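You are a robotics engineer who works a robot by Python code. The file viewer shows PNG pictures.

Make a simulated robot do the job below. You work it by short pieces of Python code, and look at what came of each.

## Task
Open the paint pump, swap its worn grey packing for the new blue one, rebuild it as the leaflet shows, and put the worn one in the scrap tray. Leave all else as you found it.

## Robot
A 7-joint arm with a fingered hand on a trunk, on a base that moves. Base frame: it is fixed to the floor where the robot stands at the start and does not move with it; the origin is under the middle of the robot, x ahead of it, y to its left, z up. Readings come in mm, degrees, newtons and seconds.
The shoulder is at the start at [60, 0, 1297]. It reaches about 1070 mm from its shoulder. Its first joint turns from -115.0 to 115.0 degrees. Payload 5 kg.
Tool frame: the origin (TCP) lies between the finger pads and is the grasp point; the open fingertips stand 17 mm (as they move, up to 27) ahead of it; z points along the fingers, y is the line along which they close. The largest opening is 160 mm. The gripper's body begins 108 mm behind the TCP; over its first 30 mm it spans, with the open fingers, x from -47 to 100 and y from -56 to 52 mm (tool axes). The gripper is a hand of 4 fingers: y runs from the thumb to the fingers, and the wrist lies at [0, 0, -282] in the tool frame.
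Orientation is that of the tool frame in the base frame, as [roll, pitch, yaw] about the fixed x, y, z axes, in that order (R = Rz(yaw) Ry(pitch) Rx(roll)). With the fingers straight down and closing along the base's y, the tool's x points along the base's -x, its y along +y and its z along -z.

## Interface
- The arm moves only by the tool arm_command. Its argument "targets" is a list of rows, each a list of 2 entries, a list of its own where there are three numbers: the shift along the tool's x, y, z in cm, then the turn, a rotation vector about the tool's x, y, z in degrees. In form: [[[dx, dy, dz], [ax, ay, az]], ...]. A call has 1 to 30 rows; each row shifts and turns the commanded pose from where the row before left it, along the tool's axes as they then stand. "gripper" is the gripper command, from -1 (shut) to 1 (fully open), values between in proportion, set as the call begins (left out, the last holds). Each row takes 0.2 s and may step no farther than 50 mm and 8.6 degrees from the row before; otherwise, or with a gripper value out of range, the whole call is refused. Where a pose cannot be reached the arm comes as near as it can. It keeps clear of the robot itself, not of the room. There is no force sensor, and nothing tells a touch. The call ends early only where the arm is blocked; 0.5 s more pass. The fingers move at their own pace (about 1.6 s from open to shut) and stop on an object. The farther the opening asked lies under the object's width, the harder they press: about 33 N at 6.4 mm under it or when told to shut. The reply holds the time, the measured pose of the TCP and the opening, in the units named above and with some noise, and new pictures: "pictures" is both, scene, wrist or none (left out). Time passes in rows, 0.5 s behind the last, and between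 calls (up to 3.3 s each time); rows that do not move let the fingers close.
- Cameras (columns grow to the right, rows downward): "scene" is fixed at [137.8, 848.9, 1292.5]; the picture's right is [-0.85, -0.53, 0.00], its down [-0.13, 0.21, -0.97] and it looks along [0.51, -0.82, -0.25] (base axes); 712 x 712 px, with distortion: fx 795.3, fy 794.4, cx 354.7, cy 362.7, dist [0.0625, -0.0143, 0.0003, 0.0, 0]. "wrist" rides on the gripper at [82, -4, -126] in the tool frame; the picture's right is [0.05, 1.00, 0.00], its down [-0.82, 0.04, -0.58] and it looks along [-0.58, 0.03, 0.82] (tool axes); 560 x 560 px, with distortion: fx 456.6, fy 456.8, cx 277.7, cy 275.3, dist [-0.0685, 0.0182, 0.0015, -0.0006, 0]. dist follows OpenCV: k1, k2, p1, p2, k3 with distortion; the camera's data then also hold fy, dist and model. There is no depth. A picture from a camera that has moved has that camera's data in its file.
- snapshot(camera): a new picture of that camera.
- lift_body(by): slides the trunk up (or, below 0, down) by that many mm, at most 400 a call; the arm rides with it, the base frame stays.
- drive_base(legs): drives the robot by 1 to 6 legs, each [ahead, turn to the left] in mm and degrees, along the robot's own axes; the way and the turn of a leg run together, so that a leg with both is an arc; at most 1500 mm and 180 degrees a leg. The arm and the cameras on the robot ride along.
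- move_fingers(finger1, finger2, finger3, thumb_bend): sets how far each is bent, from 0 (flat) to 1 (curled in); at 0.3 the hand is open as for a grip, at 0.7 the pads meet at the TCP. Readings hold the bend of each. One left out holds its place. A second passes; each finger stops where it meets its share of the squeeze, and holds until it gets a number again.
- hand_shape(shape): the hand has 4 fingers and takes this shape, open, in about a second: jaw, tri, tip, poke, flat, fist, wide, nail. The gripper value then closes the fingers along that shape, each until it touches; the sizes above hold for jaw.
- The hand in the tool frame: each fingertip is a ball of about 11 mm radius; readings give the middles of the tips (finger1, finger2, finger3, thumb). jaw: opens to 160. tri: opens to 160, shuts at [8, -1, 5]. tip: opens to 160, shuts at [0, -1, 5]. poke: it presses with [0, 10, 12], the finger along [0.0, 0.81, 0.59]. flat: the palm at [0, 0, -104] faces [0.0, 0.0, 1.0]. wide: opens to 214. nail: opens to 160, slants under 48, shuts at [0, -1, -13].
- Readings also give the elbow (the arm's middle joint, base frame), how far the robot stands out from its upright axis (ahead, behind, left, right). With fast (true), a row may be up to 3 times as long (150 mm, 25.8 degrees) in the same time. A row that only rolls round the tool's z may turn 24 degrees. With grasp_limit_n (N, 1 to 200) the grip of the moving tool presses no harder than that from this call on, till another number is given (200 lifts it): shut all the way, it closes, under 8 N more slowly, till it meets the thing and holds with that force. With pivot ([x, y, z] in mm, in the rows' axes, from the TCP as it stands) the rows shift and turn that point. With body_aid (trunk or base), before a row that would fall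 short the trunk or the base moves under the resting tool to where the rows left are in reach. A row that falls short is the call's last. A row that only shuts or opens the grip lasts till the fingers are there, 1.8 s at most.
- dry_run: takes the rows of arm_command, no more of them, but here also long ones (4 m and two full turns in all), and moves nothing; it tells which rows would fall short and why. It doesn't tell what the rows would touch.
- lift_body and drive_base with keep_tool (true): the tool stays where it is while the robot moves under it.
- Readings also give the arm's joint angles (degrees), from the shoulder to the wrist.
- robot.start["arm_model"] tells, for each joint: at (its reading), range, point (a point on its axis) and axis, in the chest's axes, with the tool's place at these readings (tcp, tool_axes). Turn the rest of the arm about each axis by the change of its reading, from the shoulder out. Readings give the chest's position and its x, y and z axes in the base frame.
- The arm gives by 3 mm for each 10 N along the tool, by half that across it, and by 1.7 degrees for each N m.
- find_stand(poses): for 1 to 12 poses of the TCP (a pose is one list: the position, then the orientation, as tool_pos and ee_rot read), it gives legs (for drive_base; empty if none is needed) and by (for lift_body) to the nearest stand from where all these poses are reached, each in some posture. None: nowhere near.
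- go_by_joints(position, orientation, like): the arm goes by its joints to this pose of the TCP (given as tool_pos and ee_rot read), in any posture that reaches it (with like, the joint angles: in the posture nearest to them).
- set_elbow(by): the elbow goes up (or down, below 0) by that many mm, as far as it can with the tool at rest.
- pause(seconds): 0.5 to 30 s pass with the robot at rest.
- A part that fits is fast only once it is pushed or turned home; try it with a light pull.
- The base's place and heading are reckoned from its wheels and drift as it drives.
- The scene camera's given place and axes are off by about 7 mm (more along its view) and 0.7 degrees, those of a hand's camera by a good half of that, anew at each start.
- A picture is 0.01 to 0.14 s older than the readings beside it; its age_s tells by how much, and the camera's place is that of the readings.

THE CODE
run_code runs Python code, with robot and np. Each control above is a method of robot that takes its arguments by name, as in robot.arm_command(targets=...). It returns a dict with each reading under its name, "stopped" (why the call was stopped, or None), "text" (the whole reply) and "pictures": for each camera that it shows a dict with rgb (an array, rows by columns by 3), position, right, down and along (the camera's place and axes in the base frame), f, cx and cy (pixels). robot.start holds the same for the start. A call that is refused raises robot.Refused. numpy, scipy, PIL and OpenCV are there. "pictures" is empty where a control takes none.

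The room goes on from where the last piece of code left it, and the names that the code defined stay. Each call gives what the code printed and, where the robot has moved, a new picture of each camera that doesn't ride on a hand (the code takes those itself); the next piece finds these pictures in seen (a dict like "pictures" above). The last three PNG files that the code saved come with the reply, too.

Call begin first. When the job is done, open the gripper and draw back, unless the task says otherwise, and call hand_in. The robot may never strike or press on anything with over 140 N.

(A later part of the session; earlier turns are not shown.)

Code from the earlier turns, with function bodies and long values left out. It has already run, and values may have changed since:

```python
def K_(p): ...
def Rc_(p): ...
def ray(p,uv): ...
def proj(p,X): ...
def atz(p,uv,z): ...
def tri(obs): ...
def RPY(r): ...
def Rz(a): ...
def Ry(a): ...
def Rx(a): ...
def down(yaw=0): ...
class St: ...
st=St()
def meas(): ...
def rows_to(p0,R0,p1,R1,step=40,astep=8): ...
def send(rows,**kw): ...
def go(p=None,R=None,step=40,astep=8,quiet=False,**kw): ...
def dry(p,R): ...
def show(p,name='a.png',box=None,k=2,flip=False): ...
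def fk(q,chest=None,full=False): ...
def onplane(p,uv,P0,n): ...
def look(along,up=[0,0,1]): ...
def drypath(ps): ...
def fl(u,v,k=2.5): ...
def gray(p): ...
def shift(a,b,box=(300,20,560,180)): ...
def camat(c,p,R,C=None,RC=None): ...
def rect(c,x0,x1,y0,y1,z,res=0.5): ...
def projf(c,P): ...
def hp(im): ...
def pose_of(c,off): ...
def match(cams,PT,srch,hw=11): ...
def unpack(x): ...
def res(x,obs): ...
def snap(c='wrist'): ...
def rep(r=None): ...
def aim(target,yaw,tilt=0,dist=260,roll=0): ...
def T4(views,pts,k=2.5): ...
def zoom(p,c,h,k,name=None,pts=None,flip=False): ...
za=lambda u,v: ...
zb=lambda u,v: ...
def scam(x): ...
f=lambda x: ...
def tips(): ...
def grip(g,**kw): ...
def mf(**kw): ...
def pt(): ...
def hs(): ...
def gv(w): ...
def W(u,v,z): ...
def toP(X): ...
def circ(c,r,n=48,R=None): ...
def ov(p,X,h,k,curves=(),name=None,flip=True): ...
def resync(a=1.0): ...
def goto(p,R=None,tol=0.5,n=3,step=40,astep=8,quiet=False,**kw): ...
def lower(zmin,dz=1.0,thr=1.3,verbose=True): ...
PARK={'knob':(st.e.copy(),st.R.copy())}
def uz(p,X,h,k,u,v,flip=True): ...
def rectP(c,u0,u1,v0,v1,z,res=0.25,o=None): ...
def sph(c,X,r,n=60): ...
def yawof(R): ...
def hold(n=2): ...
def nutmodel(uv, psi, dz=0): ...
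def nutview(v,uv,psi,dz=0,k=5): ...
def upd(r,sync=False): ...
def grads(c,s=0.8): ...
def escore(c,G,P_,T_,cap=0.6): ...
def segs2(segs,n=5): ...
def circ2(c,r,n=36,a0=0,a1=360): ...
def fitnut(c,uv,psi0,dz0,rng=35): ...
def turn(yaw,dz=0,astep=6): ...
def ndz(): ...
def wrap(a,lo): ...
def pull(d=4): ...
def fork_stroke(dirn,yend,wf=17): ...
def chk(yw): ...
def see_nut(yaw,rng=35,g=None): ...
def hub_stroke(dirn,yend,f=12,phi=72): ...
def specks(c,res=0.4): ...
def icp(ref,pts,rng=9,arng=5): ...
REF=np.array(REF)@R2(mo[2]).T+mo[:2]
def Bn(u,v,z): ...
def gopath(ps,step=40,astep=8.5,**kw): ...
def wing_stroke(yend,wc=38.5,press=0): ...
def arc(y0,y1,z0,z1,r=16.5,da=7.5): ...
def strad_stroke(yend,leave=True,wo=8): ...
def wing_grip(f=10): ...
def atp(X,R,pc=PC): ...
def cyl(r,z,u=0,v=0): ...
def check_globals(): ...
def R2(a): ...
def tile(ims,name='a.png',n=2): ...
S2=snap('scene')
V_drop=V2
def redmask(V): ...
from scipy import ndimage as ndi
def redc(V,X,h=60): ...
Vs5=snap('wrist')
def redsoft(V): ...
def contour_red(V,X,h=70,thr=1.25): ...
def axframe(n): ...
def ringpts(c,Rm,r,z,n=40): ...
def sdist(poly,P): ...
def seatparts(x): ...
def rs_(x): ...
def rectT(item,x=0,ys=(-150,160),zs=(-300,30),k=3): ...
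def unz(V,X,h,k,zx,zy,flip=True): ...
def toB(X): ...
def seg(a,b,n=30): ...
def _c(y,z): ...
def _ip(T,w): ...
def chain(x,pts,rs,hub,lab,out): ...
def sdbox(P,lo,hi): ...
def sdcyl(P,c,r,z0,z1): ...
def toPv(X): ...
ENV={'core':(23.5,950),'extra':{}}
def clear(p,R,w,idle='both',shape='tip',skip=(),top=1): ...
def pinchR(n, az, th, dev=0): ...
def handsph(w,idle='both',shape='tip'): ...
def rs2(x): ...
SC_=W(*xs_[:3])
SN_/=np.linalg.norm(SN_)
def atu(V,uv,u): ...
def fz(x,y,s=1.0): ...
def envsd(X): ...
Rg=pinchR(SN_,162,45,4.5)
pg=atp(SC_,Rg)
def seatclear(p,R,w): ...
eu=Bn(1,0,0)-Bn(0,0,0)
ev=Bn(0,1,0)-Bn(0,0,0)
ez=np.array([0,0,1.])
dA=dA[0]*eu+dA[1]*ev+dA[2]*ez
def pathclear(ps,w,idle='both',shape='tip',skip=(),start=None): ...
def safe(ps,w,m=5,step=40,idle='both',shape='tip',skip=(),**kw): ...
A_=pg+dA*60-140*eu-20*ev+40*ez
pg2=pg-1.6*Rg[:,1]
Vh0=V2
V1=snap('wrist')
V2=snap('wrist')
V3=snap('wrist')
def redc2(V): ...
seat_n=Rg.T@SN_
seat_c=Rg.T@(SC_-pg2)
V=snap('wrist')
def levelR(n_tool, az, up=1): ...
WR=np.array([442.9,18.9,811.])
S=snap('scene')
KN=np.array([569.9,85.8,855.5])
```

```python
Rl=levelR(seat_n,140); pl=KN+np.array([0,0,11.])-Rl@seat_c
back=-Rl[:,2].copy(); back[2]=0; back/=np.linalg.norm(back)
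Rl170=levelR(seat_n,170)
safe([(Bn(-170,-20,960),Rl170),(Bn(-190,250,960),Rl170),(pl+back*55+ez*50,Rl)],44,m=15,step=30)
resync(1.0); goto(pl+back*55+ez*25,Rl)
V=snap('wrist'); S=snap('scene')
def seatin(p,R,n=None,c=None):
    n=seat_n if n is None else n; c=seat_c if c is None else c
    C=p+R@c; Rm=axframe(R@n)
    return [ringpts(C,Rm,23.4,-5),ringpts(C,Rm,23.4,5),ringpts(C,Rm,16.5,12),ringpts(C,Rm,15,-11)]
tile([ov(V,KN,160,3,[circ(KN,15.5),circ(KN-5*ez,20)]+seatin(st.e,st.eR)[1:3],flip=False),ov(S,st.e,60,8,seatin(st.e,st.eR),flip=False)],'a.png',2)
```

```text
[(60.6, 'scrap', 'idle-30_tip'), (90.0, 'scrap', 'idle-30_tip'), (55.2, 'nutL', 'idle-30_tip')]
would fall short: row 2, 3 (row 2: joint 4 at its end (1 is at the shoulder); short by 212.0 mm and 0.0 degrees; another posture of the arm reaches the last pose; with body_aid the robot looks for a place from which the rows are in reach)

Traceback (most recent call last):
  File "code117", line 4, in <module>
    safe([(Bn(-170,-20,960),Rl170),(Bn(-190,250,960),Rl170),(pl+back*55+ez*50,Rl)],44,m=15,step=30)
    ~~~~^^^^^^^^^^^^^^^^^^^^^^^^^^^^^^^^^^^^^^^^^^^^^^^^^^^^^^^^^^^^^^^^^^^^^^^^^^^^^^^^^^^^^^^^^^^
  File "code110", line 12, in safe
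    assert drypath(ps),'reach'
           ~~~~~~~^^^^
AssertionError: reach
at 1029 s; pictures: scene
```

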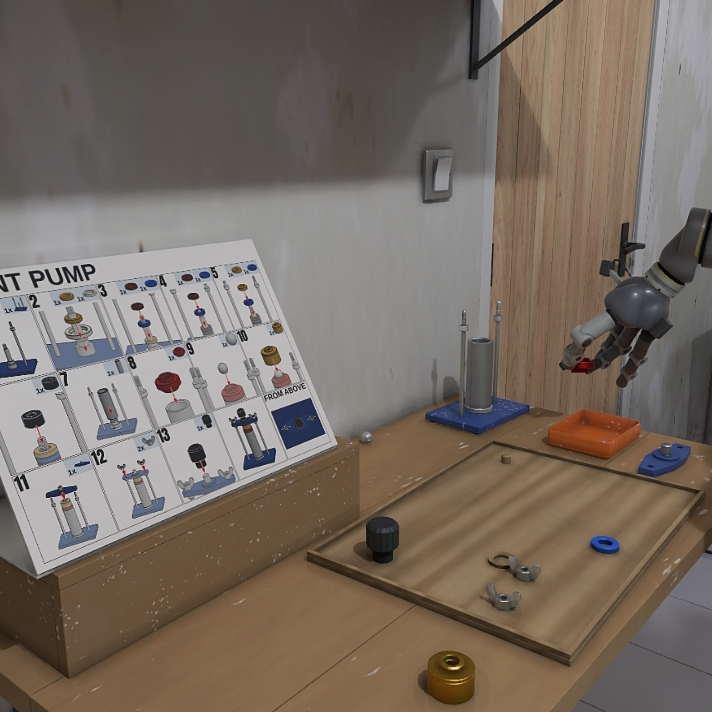

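```python
Rv=down(165)@Ry(10)
safe([(Bn(-190,-30,980),Rv),(Bn(-210,250,980),Rv),(Bn(-250,520,960),down(145)@Ry(10)),(pl+back*55+ez*50,Rl)],44,m=15,step=30)
resync(1.0); goto(pl+back*55+ez*25,Rl)
V=snap('wrist'); S=snap('scene')
def seatin(p,R,n=None,c=None):
    n=seat_n if n is None else n; c=seat_c if c is None else c
    C=p+R@c; Rm=axframe(R@n)
    return [ringpts(C,Rm,23.4,-5),ringpts(C,Rm,23.4,5),ringpts(C,Rm,16.5,12),ringpts(C,Rm,15,-11)]
tile([ov(V,KN,160,3,[circ(KN,15.5),circ(KN-5*ez,20)]+seatin(st.e,st.eR)[1:3],flip=False),ov(S,st.e,60,8,seatin(st.e,st.eR),flip=False)],'a.png',2)
```

```text
[(60.6, 'scrap', 'idle-30_tip'), (129.1, 'scrap', 'th_nail'), (72.5, 'leaflet', 'cam'), (55.2, 'nutL', 'idle-30_tip')]
every row is in reach

t 1036.0 est [523.13 121.08 922.84] err [-0.51 -0.33  2.92] [ 0.11 -0.09  0.3 ] w 44.3 q [-103.6, 66.1, -57.2, 94.3, -5.0, 50.7, 172.2] elbz 1313.6 
trunk z 1177.2 -> 1175.5
goto [523.64 121.4  894.92] e [ 0.44 -0.04 -0.07] rot [-0.18 -0.13  0.17] q [-103.7, 70.3, -57.9, 93.2, -0.3, 49.9, 171.0] w 44.3
at 1038 s; pictures: scene, a.png
```

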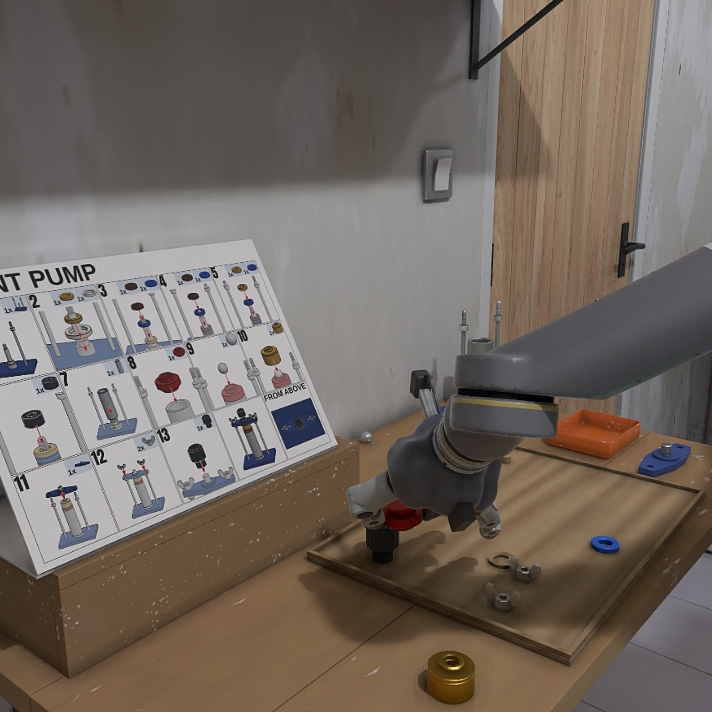

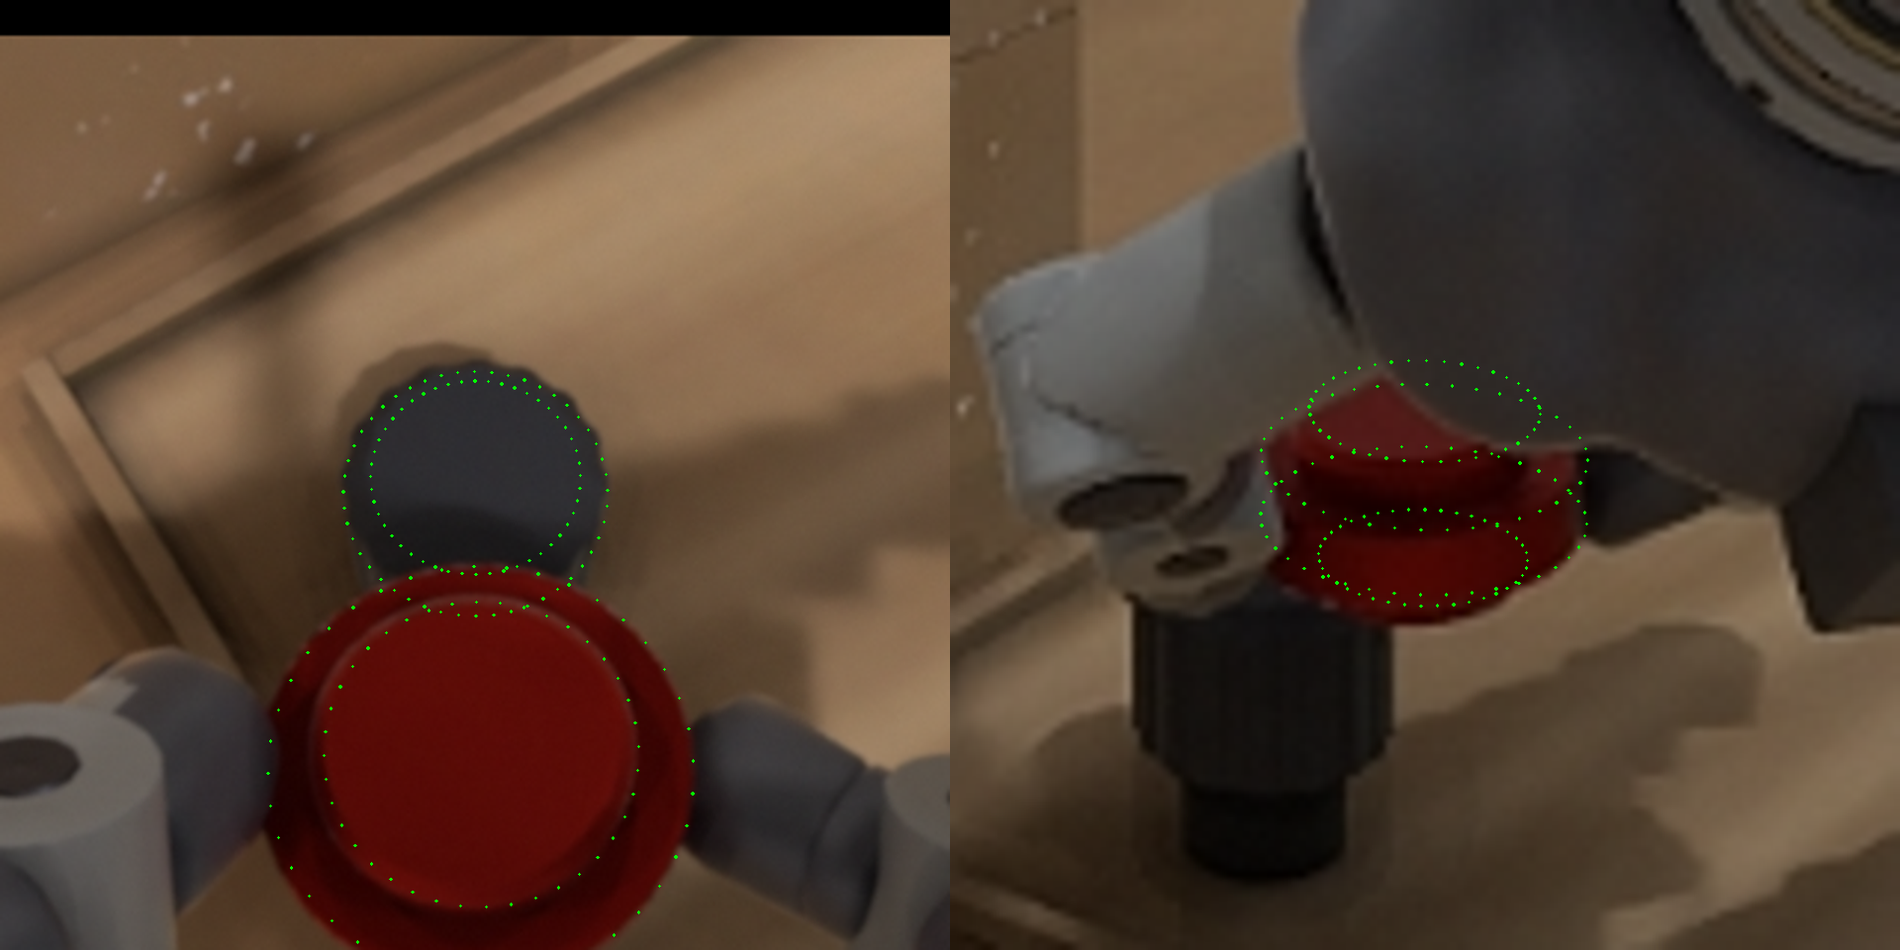

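```python
KN=KN-back*1.2
pl=KN+np.array([0,0,11.])-Rl@seat_c
print(drypath([(pl+ez*10,Rl),(pl,Rl)]))
goto(pl+ez*12,Rl,step=15)
goto(pl+ez*4,Rl,step=4,tol=0.4)
ims=[]
S=snap('scene'); ims.append(ov(S,KN,45,7,[],flip=False))
lower(pl[2]-2.5,dz=1.0,thr=1.2); print(pl)
S=snap('scene'); ims.append(ov(S,KN,45,7,[],flip=False))
V=snap('wrist'); ims.append(zoom(V,(285,250),157,2)); print(redc2(V))
tile(ims,'a.png',3)
```

```text
every row is in reach

True
trunk z 1174.7 -> 1177.3
goto [568.41  87.43 881.92] e [-0.4  -0.04 -0.95] rot [-0.19 -0.07  0.21] q [-100.1, 74.9, -61.0, 93.3, 9.6, 45.3, 163.5] w 44.4
goto [568.41  87.43 873.92] e [ 0.24 -0.3  -0.14] rot [-0.18 -0.19  0.09] q [-99.9, 75.6, -60.7, 93.1, 10.1, 44.8, 164.0] w 44.4
[(872.9, 873.0, -0.4, 0.3), (871.9, 872.7, 0.9, 0.2), (870.9, 872.3, 1.1, 0.1)] w 44.4
[568.41  87.43 869.92]
(np.float64(289.7), np.float64(248.9), np.int64(16310))
at 1043 s; pictures: scene, a.png
```

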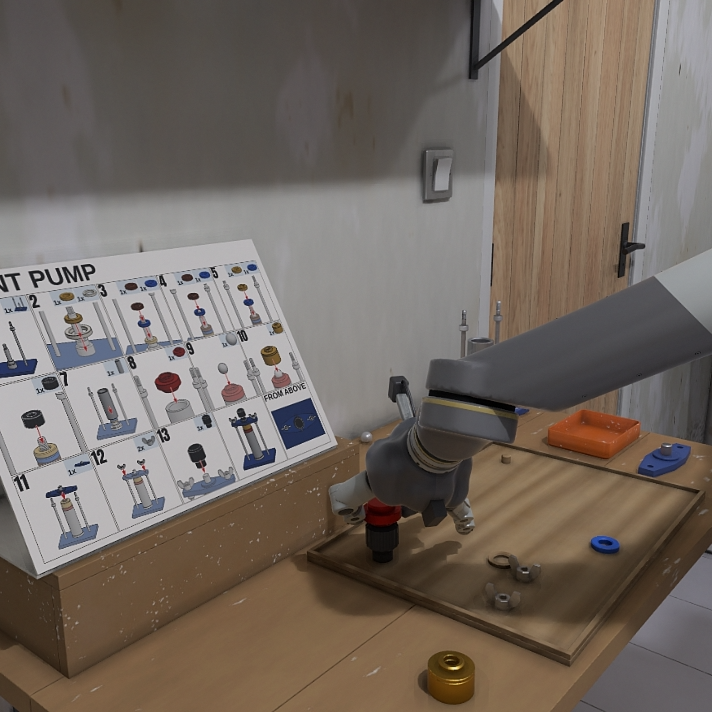

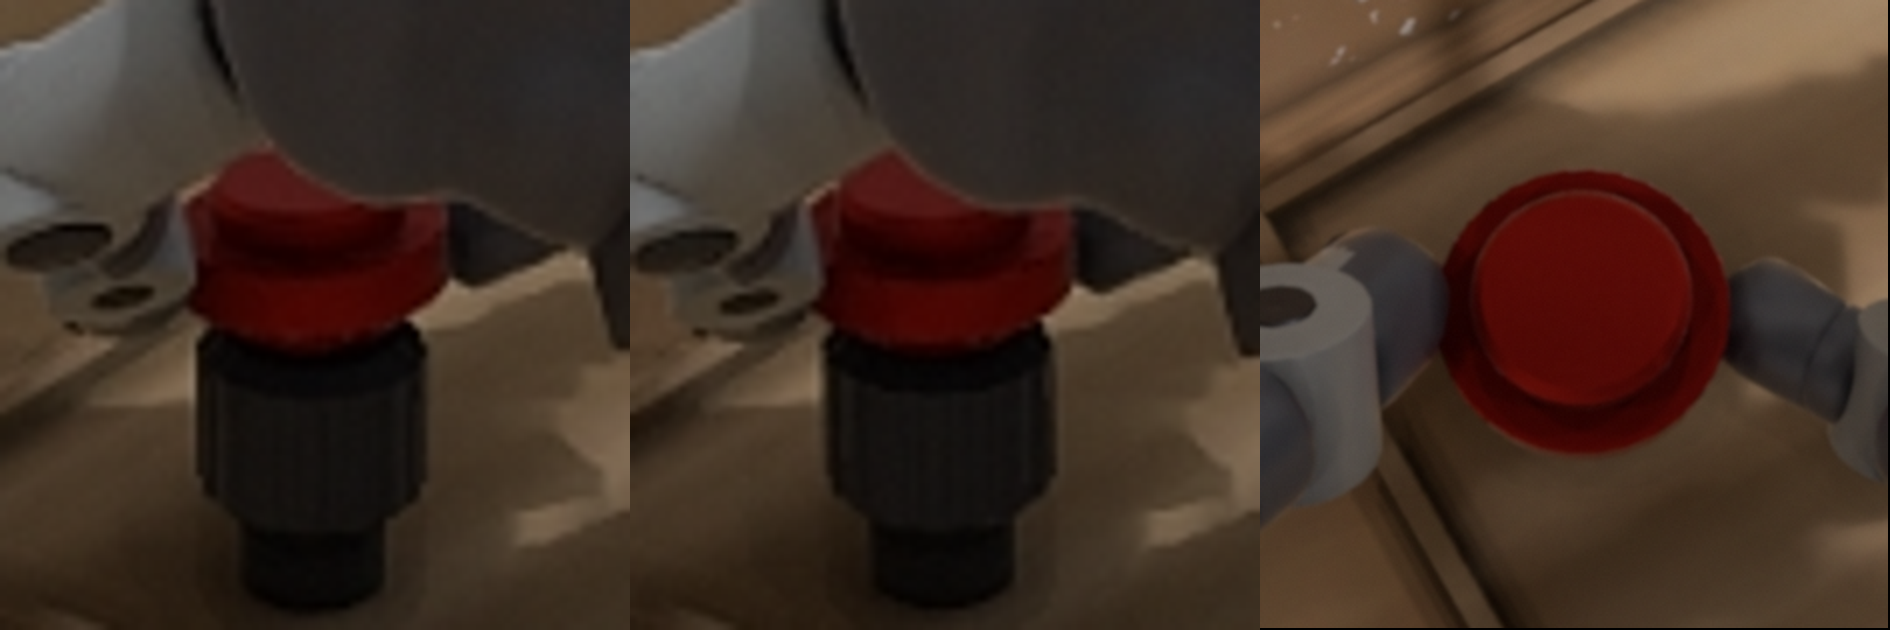

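```python
go(st.p-ez*1.2,Rl); V=snap('wrist'); print(redc2(V))
lag=st.e[2]-st.p[2]
if lag<1.6:
    go(st.p-ez*1.0,Rl); V=snap('wrist'); print(redc2(V))
zc=st.e[2]
go(np.r_[st.p[:2],zc-0.3],Rl)
ims=[ov(snap('scene'),KN,45,7,[],flip=False)]
grip(gv(50)); hold(1); V1=snap('wrist'); print(redc2(V1),st.last['width'])
grip(gv(66)); hold(1); V2=snap('wrist'); print(redc2(V2))
ims+= [ov(snap('scene'),KN,45,7,[],flip=False),zoom(V2,(285,250),157,2)]
tile(ims,'a.png',3)
```

```text
t 1043.0 est [568.75  87.54 871.87] err [0.34 0.11 2.16] [-0.06 -0.32  0.23] w 44.4 q [-99.9, 75.8, -60.6, 93.1, 10.3, 44.5, 164.2] elbz 1257.9 
(np.float64(289.6), np.float64(248.3), np.int64(16479))
t 1043.7 est [569.14  86.38 871.93] err [ 0.73 -1.05  0.35] [-0.21 -0.23  0.24] w 44.4 q [-99.8, 75.8, -60.6, 93.1, 10.2, 44.6, 164.0] elbz 1254.4 
(np.float64(290.1), np.float64(251.7), np.int64(16768)) 49.1
(np.float64(290.5), np.float64(251.7), np.int64(16674))
at 1046 s; pictures: scene, a.png
```

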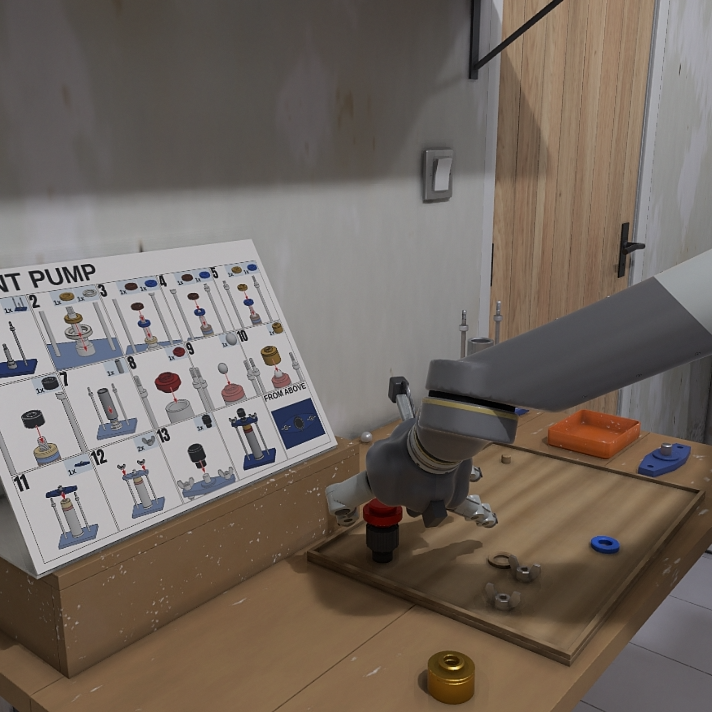

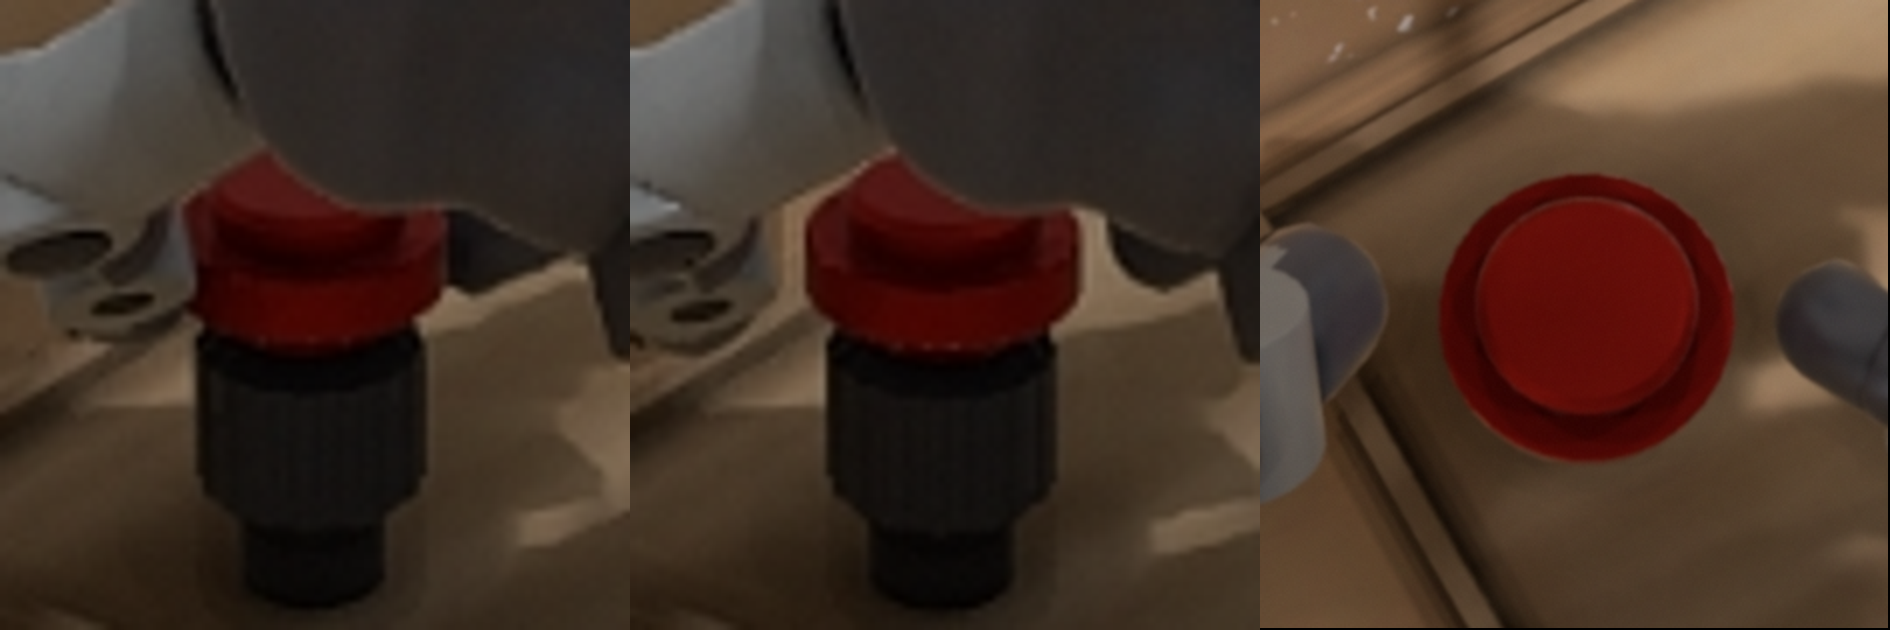

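```python
PARK['seat']=(st.e.copy(),Rl.copy())
go(st.p+ez*45+back*10,Rl,step=8)
ENV['extra']['knob']=((569,86.6),24,806,882)
safe([(Bn(-250,520,980),down(150)@Ry(10)),(Bn(-200,300,1000),down(172)@Ry(20))],66,m=15,step=30)
resync(1.0)
BALL=atz(S2,(366,437),810); print(toB(BALL))
grip(gv(100))
pa,Ra=aim(BALL,171.6,tilt=50,dist=260); print(toB(pa),clear(pa,Ra,100))
safe([(pa,Ra)],100,m=15); goto(pa,Ra)
Vb1=snap('wrist')
tile([Vb1['rgb'],ov(Vb1,BALL,56,5,[sph(Vb1,BALL,10)] if False else [],flip=False)],'a.png',2)
cv_=[cyl(23.5,949.5),cyl(17.5,949.5),cyl(16,905),cyl(5,905),cyl(16,895)]
tile([ov(V_drop,W(0,0,930),80,6,cv_),ov(Vs5,W(0,0,920),120,4,[cyl(23.5,949.5),cyl(23.5,821)])],'b.png',2)
```

```text
t 1047.7 est [562.13  93.01 916.32] err [ 1.69 -0.47 -0.25] [-0.16 -0.07  0.2 ] w 65.2 q [-101.9, 71.9, -63.3, 94.3, 7.9, 48.1, 161.4] elbz 1282.1 
[(24.2, 'knob', 'f2_nail'), (70.4, 'leaflet', 'cam')]
every row is in reach

t 1050.8 est [ 535.91 -151.94 1000.12] err [1.28 0.14 0.12] [-0.1  -0.25  0.3 ] w 65.3 q [-67.7, 18.2, -48.1, 128.5, 8.4, 24.3, 95.5] elbz 1538.6 
[ 73.72 236.21 810.  ]
[ 50.55 235.2  918.02] (19.6, 'wall', 'idle+30_tip')
[(19.6, 'wall', 'idle+30_tip')]
every row is in reach

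t 1053.6 est [ 772.13 -253.01  920.21] err [-0.89 -0.23  2.18] [-0.13  0.17  0.14] w 97.3 q [-21.0, 43.4, -12.2, 110.6, 19.9, -25.6, 99.2] elbz 1431.1 
goto [ 773.02 -252.78  918.02] e [ 0.21  0.08 -0.13] rot [-0.1  -0.   -0.05] q [-21.2, 43.8, -12.3, 110.4, 20.4, -25.9, 99.3] w 97.3
at 1055 s; pictures: scene, a.png, b.png
```

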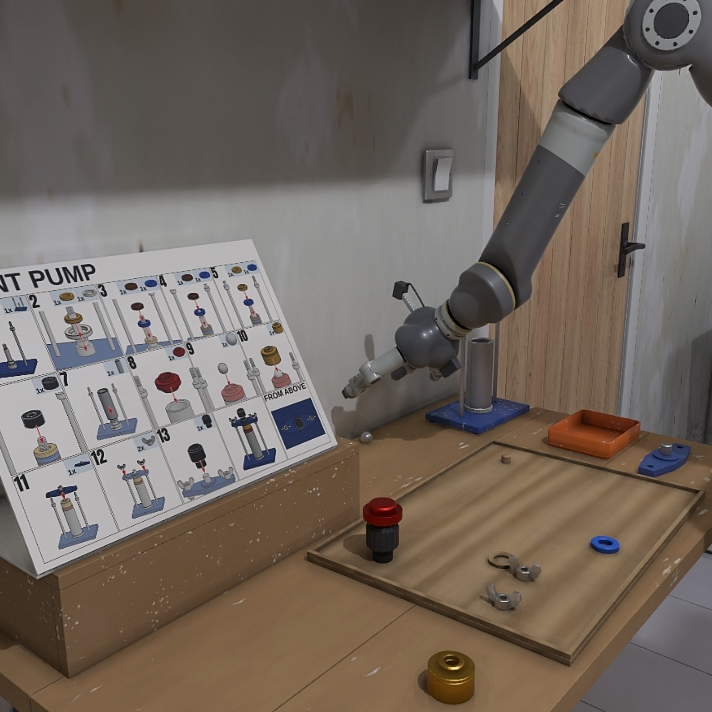

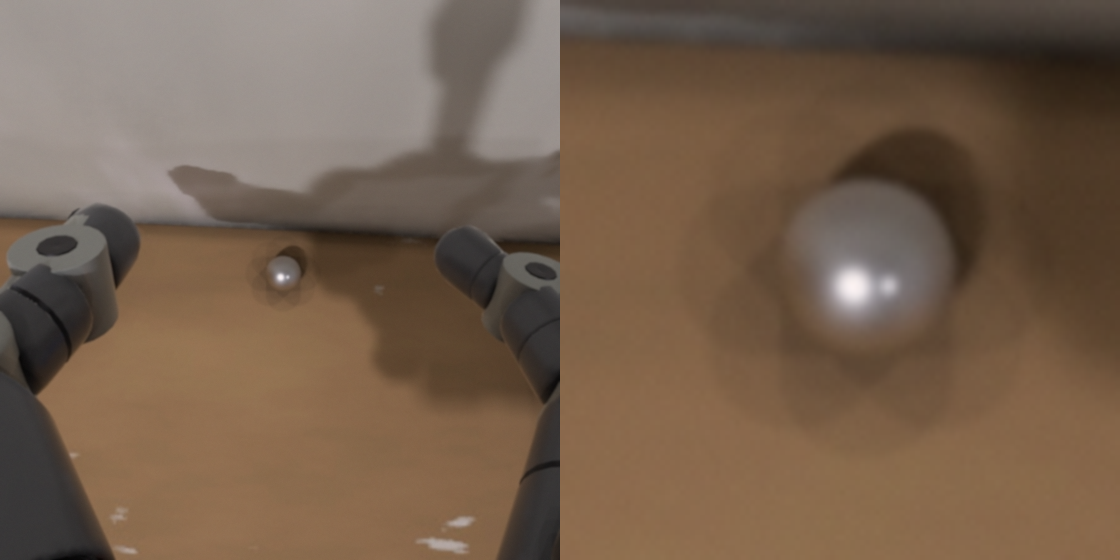

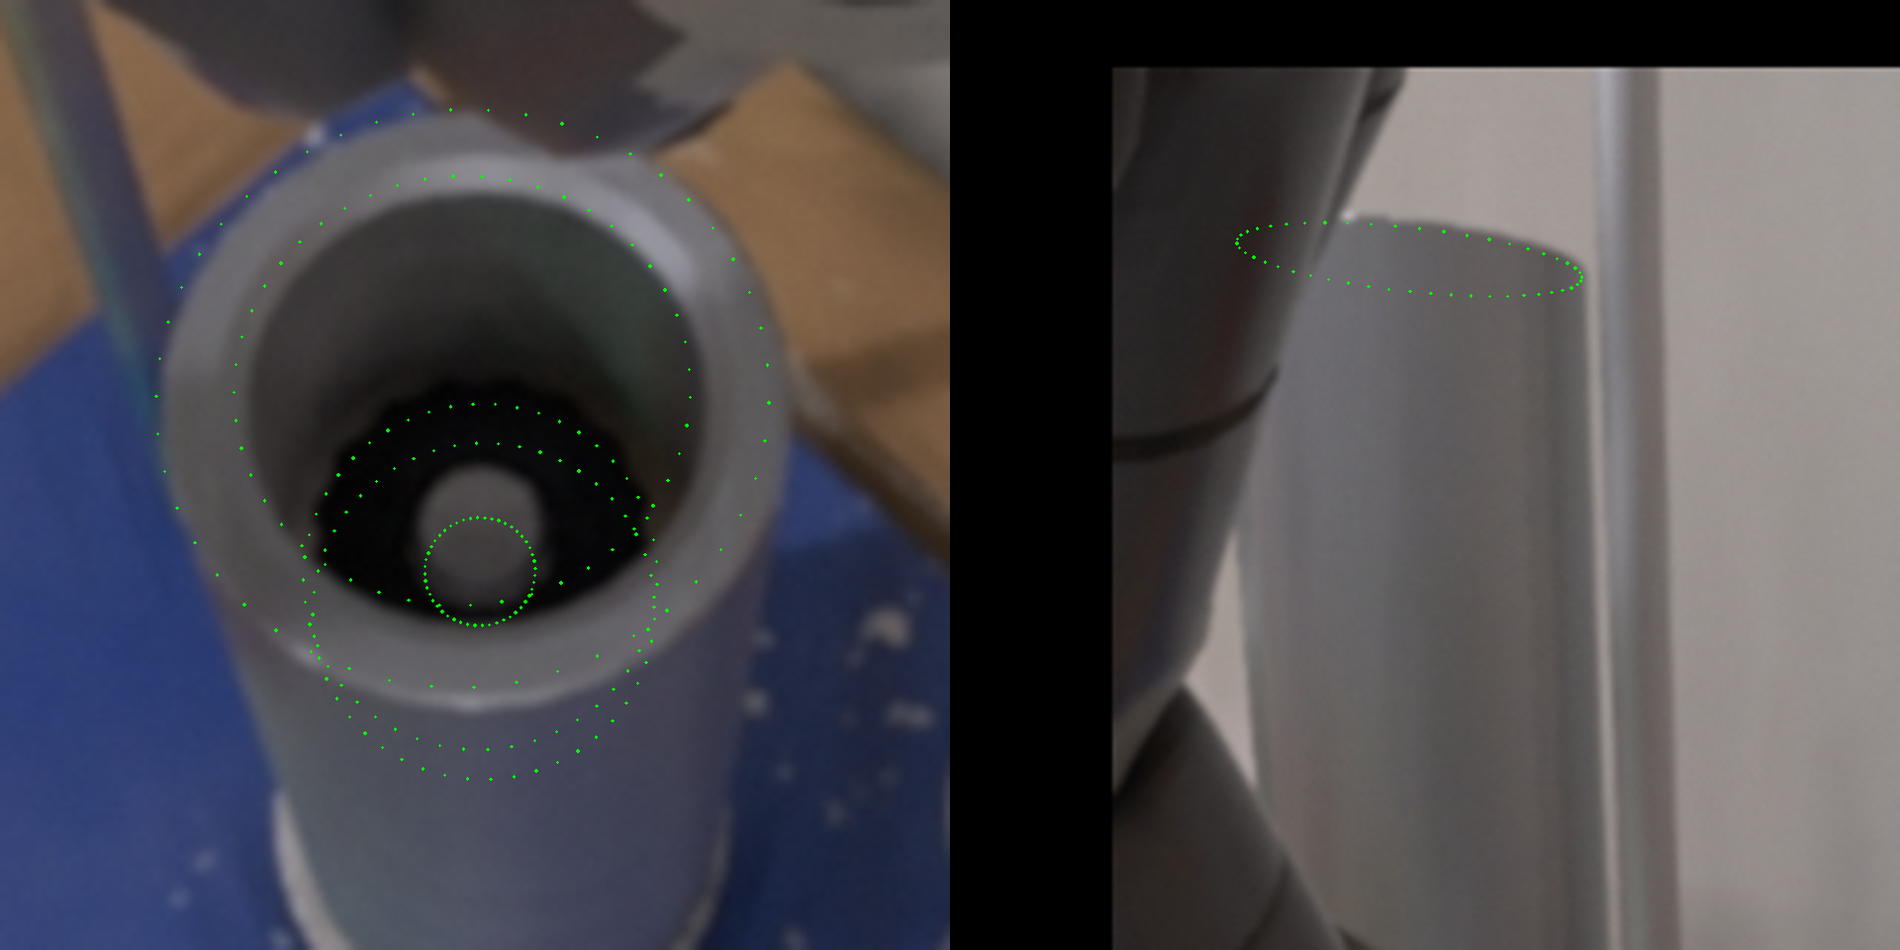

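```python
BALL=atz(Vb1,unz(Vb1,BALL,56,5,868-560,265,flip=False),810); print(toB(BALL))
ENV['extra']['ball']=(tuple(BALL[:2]),10,800,820)
sk=[('core','th'),('core','f2')]
for zp in (925,917):
    for yaw in range(50,131,10):
        Rq=down(yaw)@Rx(-2.4); pq=atp(W(0,0,zp),Rq)
        print(zp,yaw,clear(pq,Rq,64,skip=sk,top=2),clear(pq,Rq,36,skip=sk))
```

```text
[ 75.65 233.04 810.  ]
925 50 [(12.9, 'rodL', 'idle-30'), (24.6, 'rodR', 'body')] (12.9, 'rodL', 'idle-30')
925 60 [(20.9, 'rodL', 'idle-30'), (22.5, 'wall', 'th_hub')] (20.9, 'rodL', 'idle-30')
925 70 [(20.2, 'wall', 'th_hub'), (28.3, 'rodR', 'body')] (27.0, 'wall', 'th_hub')
925 80 [(20.5, 'wall', 'th_hub'), (28.6, 'rodL', 'body')] (27.4, 'wall', 'th_hub')
925 90 [(20.0, 'wall', 'th_hub'), (26.5, 'rodR', 'idle+30')] (26.5, 'rodR', 'idle+30')
925 100 [(19.0, 'rodR', 'idle+30'), (21.5, 'wall', 'th_hub')] (19.0, 'rodR', 'idle+30')
925 110 [(11.0, 'rodR', 'idle+30'), (23.9, 'rodL', 'body')] (11.0, 'rodR', 'idle+30')
925 120 [(2.5, 'rodR', 'idle+30'), (21.5, 'rodL', 'body')] (2.5, 'rodR', 'idle+30')
925 130 [(-5.8, 'rodR', 'idle+30'), (16.9, 'rodL', 'th_hub')] (-5.8, 'rodR', 'idle+30')
917 50 [(9.4, 'rodL', 'idle-30'), (17.7, 'rodR', 'body')] (9.4, 'rodL', 'idle-30')
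917 60 [(17.2, 'rodL', 'idle-30'), (21.8, 'rodR', 'body')] (17.2, 'rodL', 'idle-30')
917 70 [(20.2, 'wall', 'th_hub'), (21.6, 'rodR', 'body')] (21.6, 'rodR', 'body')
917 80 [(20.5, 'wall', 'th_hub'), (21.8, 'rodL', 'box')] (21.8, 'rodL', 'box')
917 90 [(20.0, 'wall', 'th_hub'), (21.5, 'rodL', 'box')] (21.5, 'rodL', 'box')
917 100 [(15.4, 'rodR', 'idle+30'), (20.7, 'rodL', 'body')] (15.4, 'rodR', 'idle+30')
917 110 [(7.4, 'rodR', 'idle+30'), (16.8, 'rodL', 'body')] (7.4, 'rodR', 'idle+30')
917 120 [(-1.0, 'rodR', 'idle+30'), (14.0, 'rodL', 'body')] (-1.0, 'rodR', 'idle+30')
917 130 [(-9.5, 'rodR', 'idle+30'), (12.6, 'rodL', 'body')] (-9.5, 'rodR', 'idle+30')
at 1055 s; pictures: none, as the robot has not moved
```

```python
Rq=down(85)@Rx(-2.4)
safe([(Bn(-100,240,1000),down(172)@Ry(30)),(Bn(-170,150,1060),down(150)),(W(-130,0,1060),down(90))],100,m=15,step=30)
grip(gv(64)); resync(1.0)
safe([(atp(W(0,0,1030),Rq),Rq)],64,m=10,step=25)
goto(atp(W(0,0,1030),Rq),Rq)
Vq1=snap('wrist'); print('icp',icp(REF,specks(Vq1),6,4))
goto(atp(W(0,0,975),Rq),Rq,step=20)
Vq2=snap('wrist')
cv_=[cyl(23.5,950.5),cyl(17.7,950),cyl(5.5,917),cyl(8,986.5,0,55),cyl(8,986.5,0,-55),cyl(26,822)]
tile([ov(Vq1,W(0,0,940),120,4,cv_),ov(Vq2,W(0,0,940),120,4,cv_)],'a.png',2)
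```

```text
[(19.6, 'wall', 'idle+30_tip'), (87.9, 'rodL', 'idle+30_tip'), (72.8, 'rodL', 'th_tip')]
every row is in reach

t 1059.2 est [ 558.62 -454.3  1058.32] err [ 1.41 -0.37 -1.68] [-0.36 -0.14 -0.02] w 97.3 q [-26.5, 32.9, -54.5, 100.2, 9.2, 73.4, 115.2] elbz 1490.2 
[(20.2, 'wall', 'th_hub')]
every row is in reach

t 1062.6 est [ 681.93 -479.08 1034.69] err [-1.79  0.12 -0.16] [-0.12  0.08  0.07] w 64.4 q [-13.2, 52.5, -48.4, 68.7, 9.5, 91.0, 118.6] elbz 1392.0 
goto [ 683.72 -479.2  1034.85] e [-0.21 -1.34  0.06] rot [-0.02 -0.04  0.08] q [-12.9, 52.6, -48.3, 68.4, 9.6, 91.1, 118.5] w 64.4
icp (array([-0.81, -0.28, -0.01]), 16)
goto [ 683.72 -479.2   979.85] e [-0.24 -0.44 -0.49] rot [-0.09 -0.02  0.22] q [-13.0, 55.9, -46.9, 71.2, 14.4, 84.3, 119.7] w 64.4
at 1066 s; pictures: scene, a.png
```

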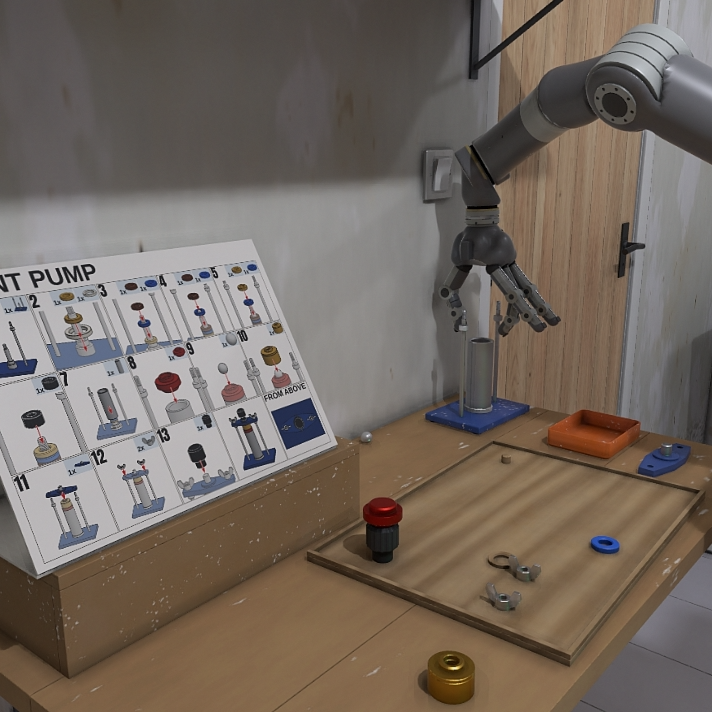

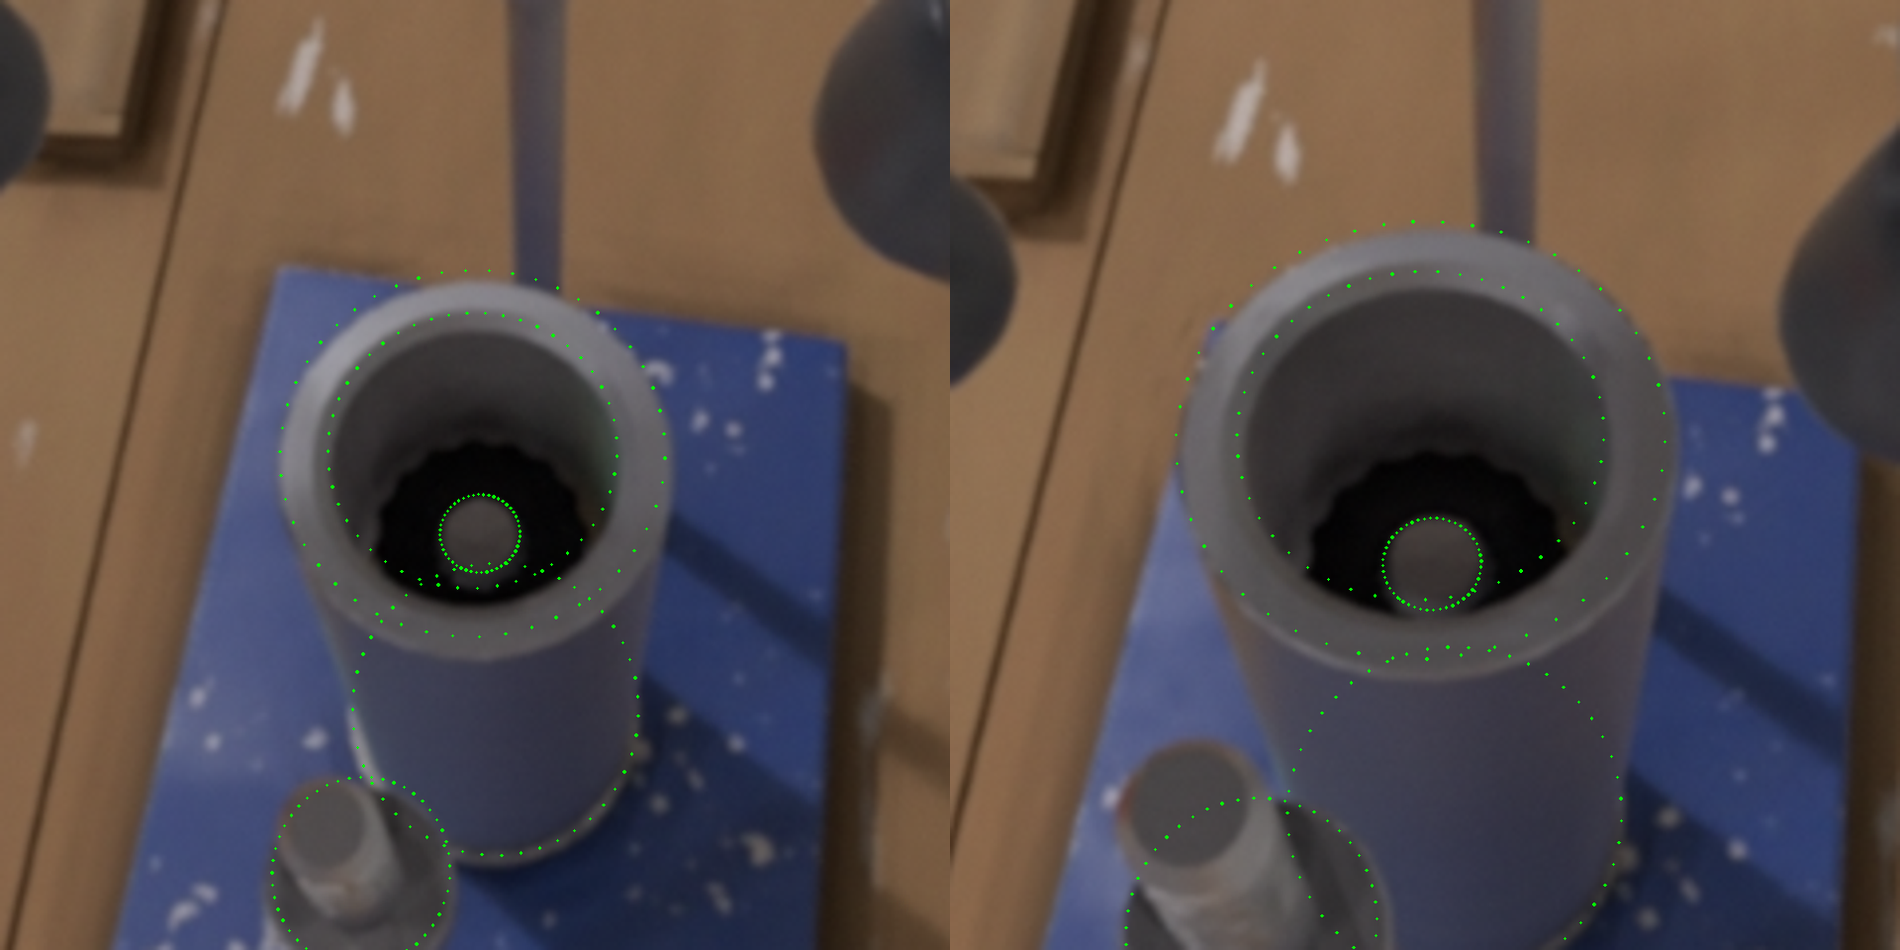

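```python
goto(atp(W(0.2,-1.0,940),Rq),Rq,step=12)
goto(atp(W(0.2,-1.0,915),Rq),Rq,step=8,tol=0.4)
Vc0=snap('wrist')
grip(-1,grasp_limit_n=8); hold(3); rep(); print(tips()[[1,3]].tolist())
Vc1=snap('wrist')
grip(-1,grasp_limit_n=200); hold(4); rep(); print(tips()[[1,3]].tolist())
Vc2=snap('wrist')
hold(8); rep(); print(tips()[[1,3]].tolist())
cv_=[cyl(24,950.5),cyl(17.7,950),cyl(26,822)]
tile([ov(V,W(0,0,925),160,2,cv_) for V in (Vc0,Vc1,Vc2)]+[ov(snap('scene'),W(0,0,920),80,4,[],flip=False)],'a.png',2)
```

```text
goto [ 683.72 -480.22  944.85] e [0.15 0.63 0.8 ] rot [-0.1  -0.02  0.19] q [-12.7, 58.3, -45.9, 72.0, 17.2, 80.7, 120.3] w 64.4
goto [ 683.72 -480.22  919.85] e [0.98 0.14 0.02] rot [-0.09 -0.01  0.12] q [-12.3, 60.3, -45.1, 72.1, 19.2, 78.3, 120.8] w 64.4
t 1073.1 est [ 684.7  -480.09  919.76] err [ 0.98  0.14 -0.09] [-0.09 -0.01  0.12] w 42.9 q [-12.3, 60.3, -45.1, 72.1, 19.2, 78.3, 120.8] elbz 1344.8 
[[0.4, 31.0, 6.3], [-0.2, -35.5, 3.5]]
t 1074.7 est [ 684.63 -479.99  919.88] err [0.91 0.24 0.03] [-0.09 -0.01  0.12] w 41.3 q [-12.3, 60.3, -45.1, 72.1, 19.2, 78.3, 120.8] elbz 1344.8 
[[0.0, 30.2, 6.4], [0.6, -33.3, 3.9]]
t 1076.4 est [ 684.63 -479.99  919.88] err [0.91 0.24 0.03] [-0.09 -0.01  0.12] w 40.8 q [-12.3, 60.3, -45.1, 72.1, 19.2, 78.3, 120.8] elbz 1344.8 
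[[0.0, 30.2, 6.4], [0.6, -33.3, 3.9]]
at 1076 s; pictures: scene, a.png
```

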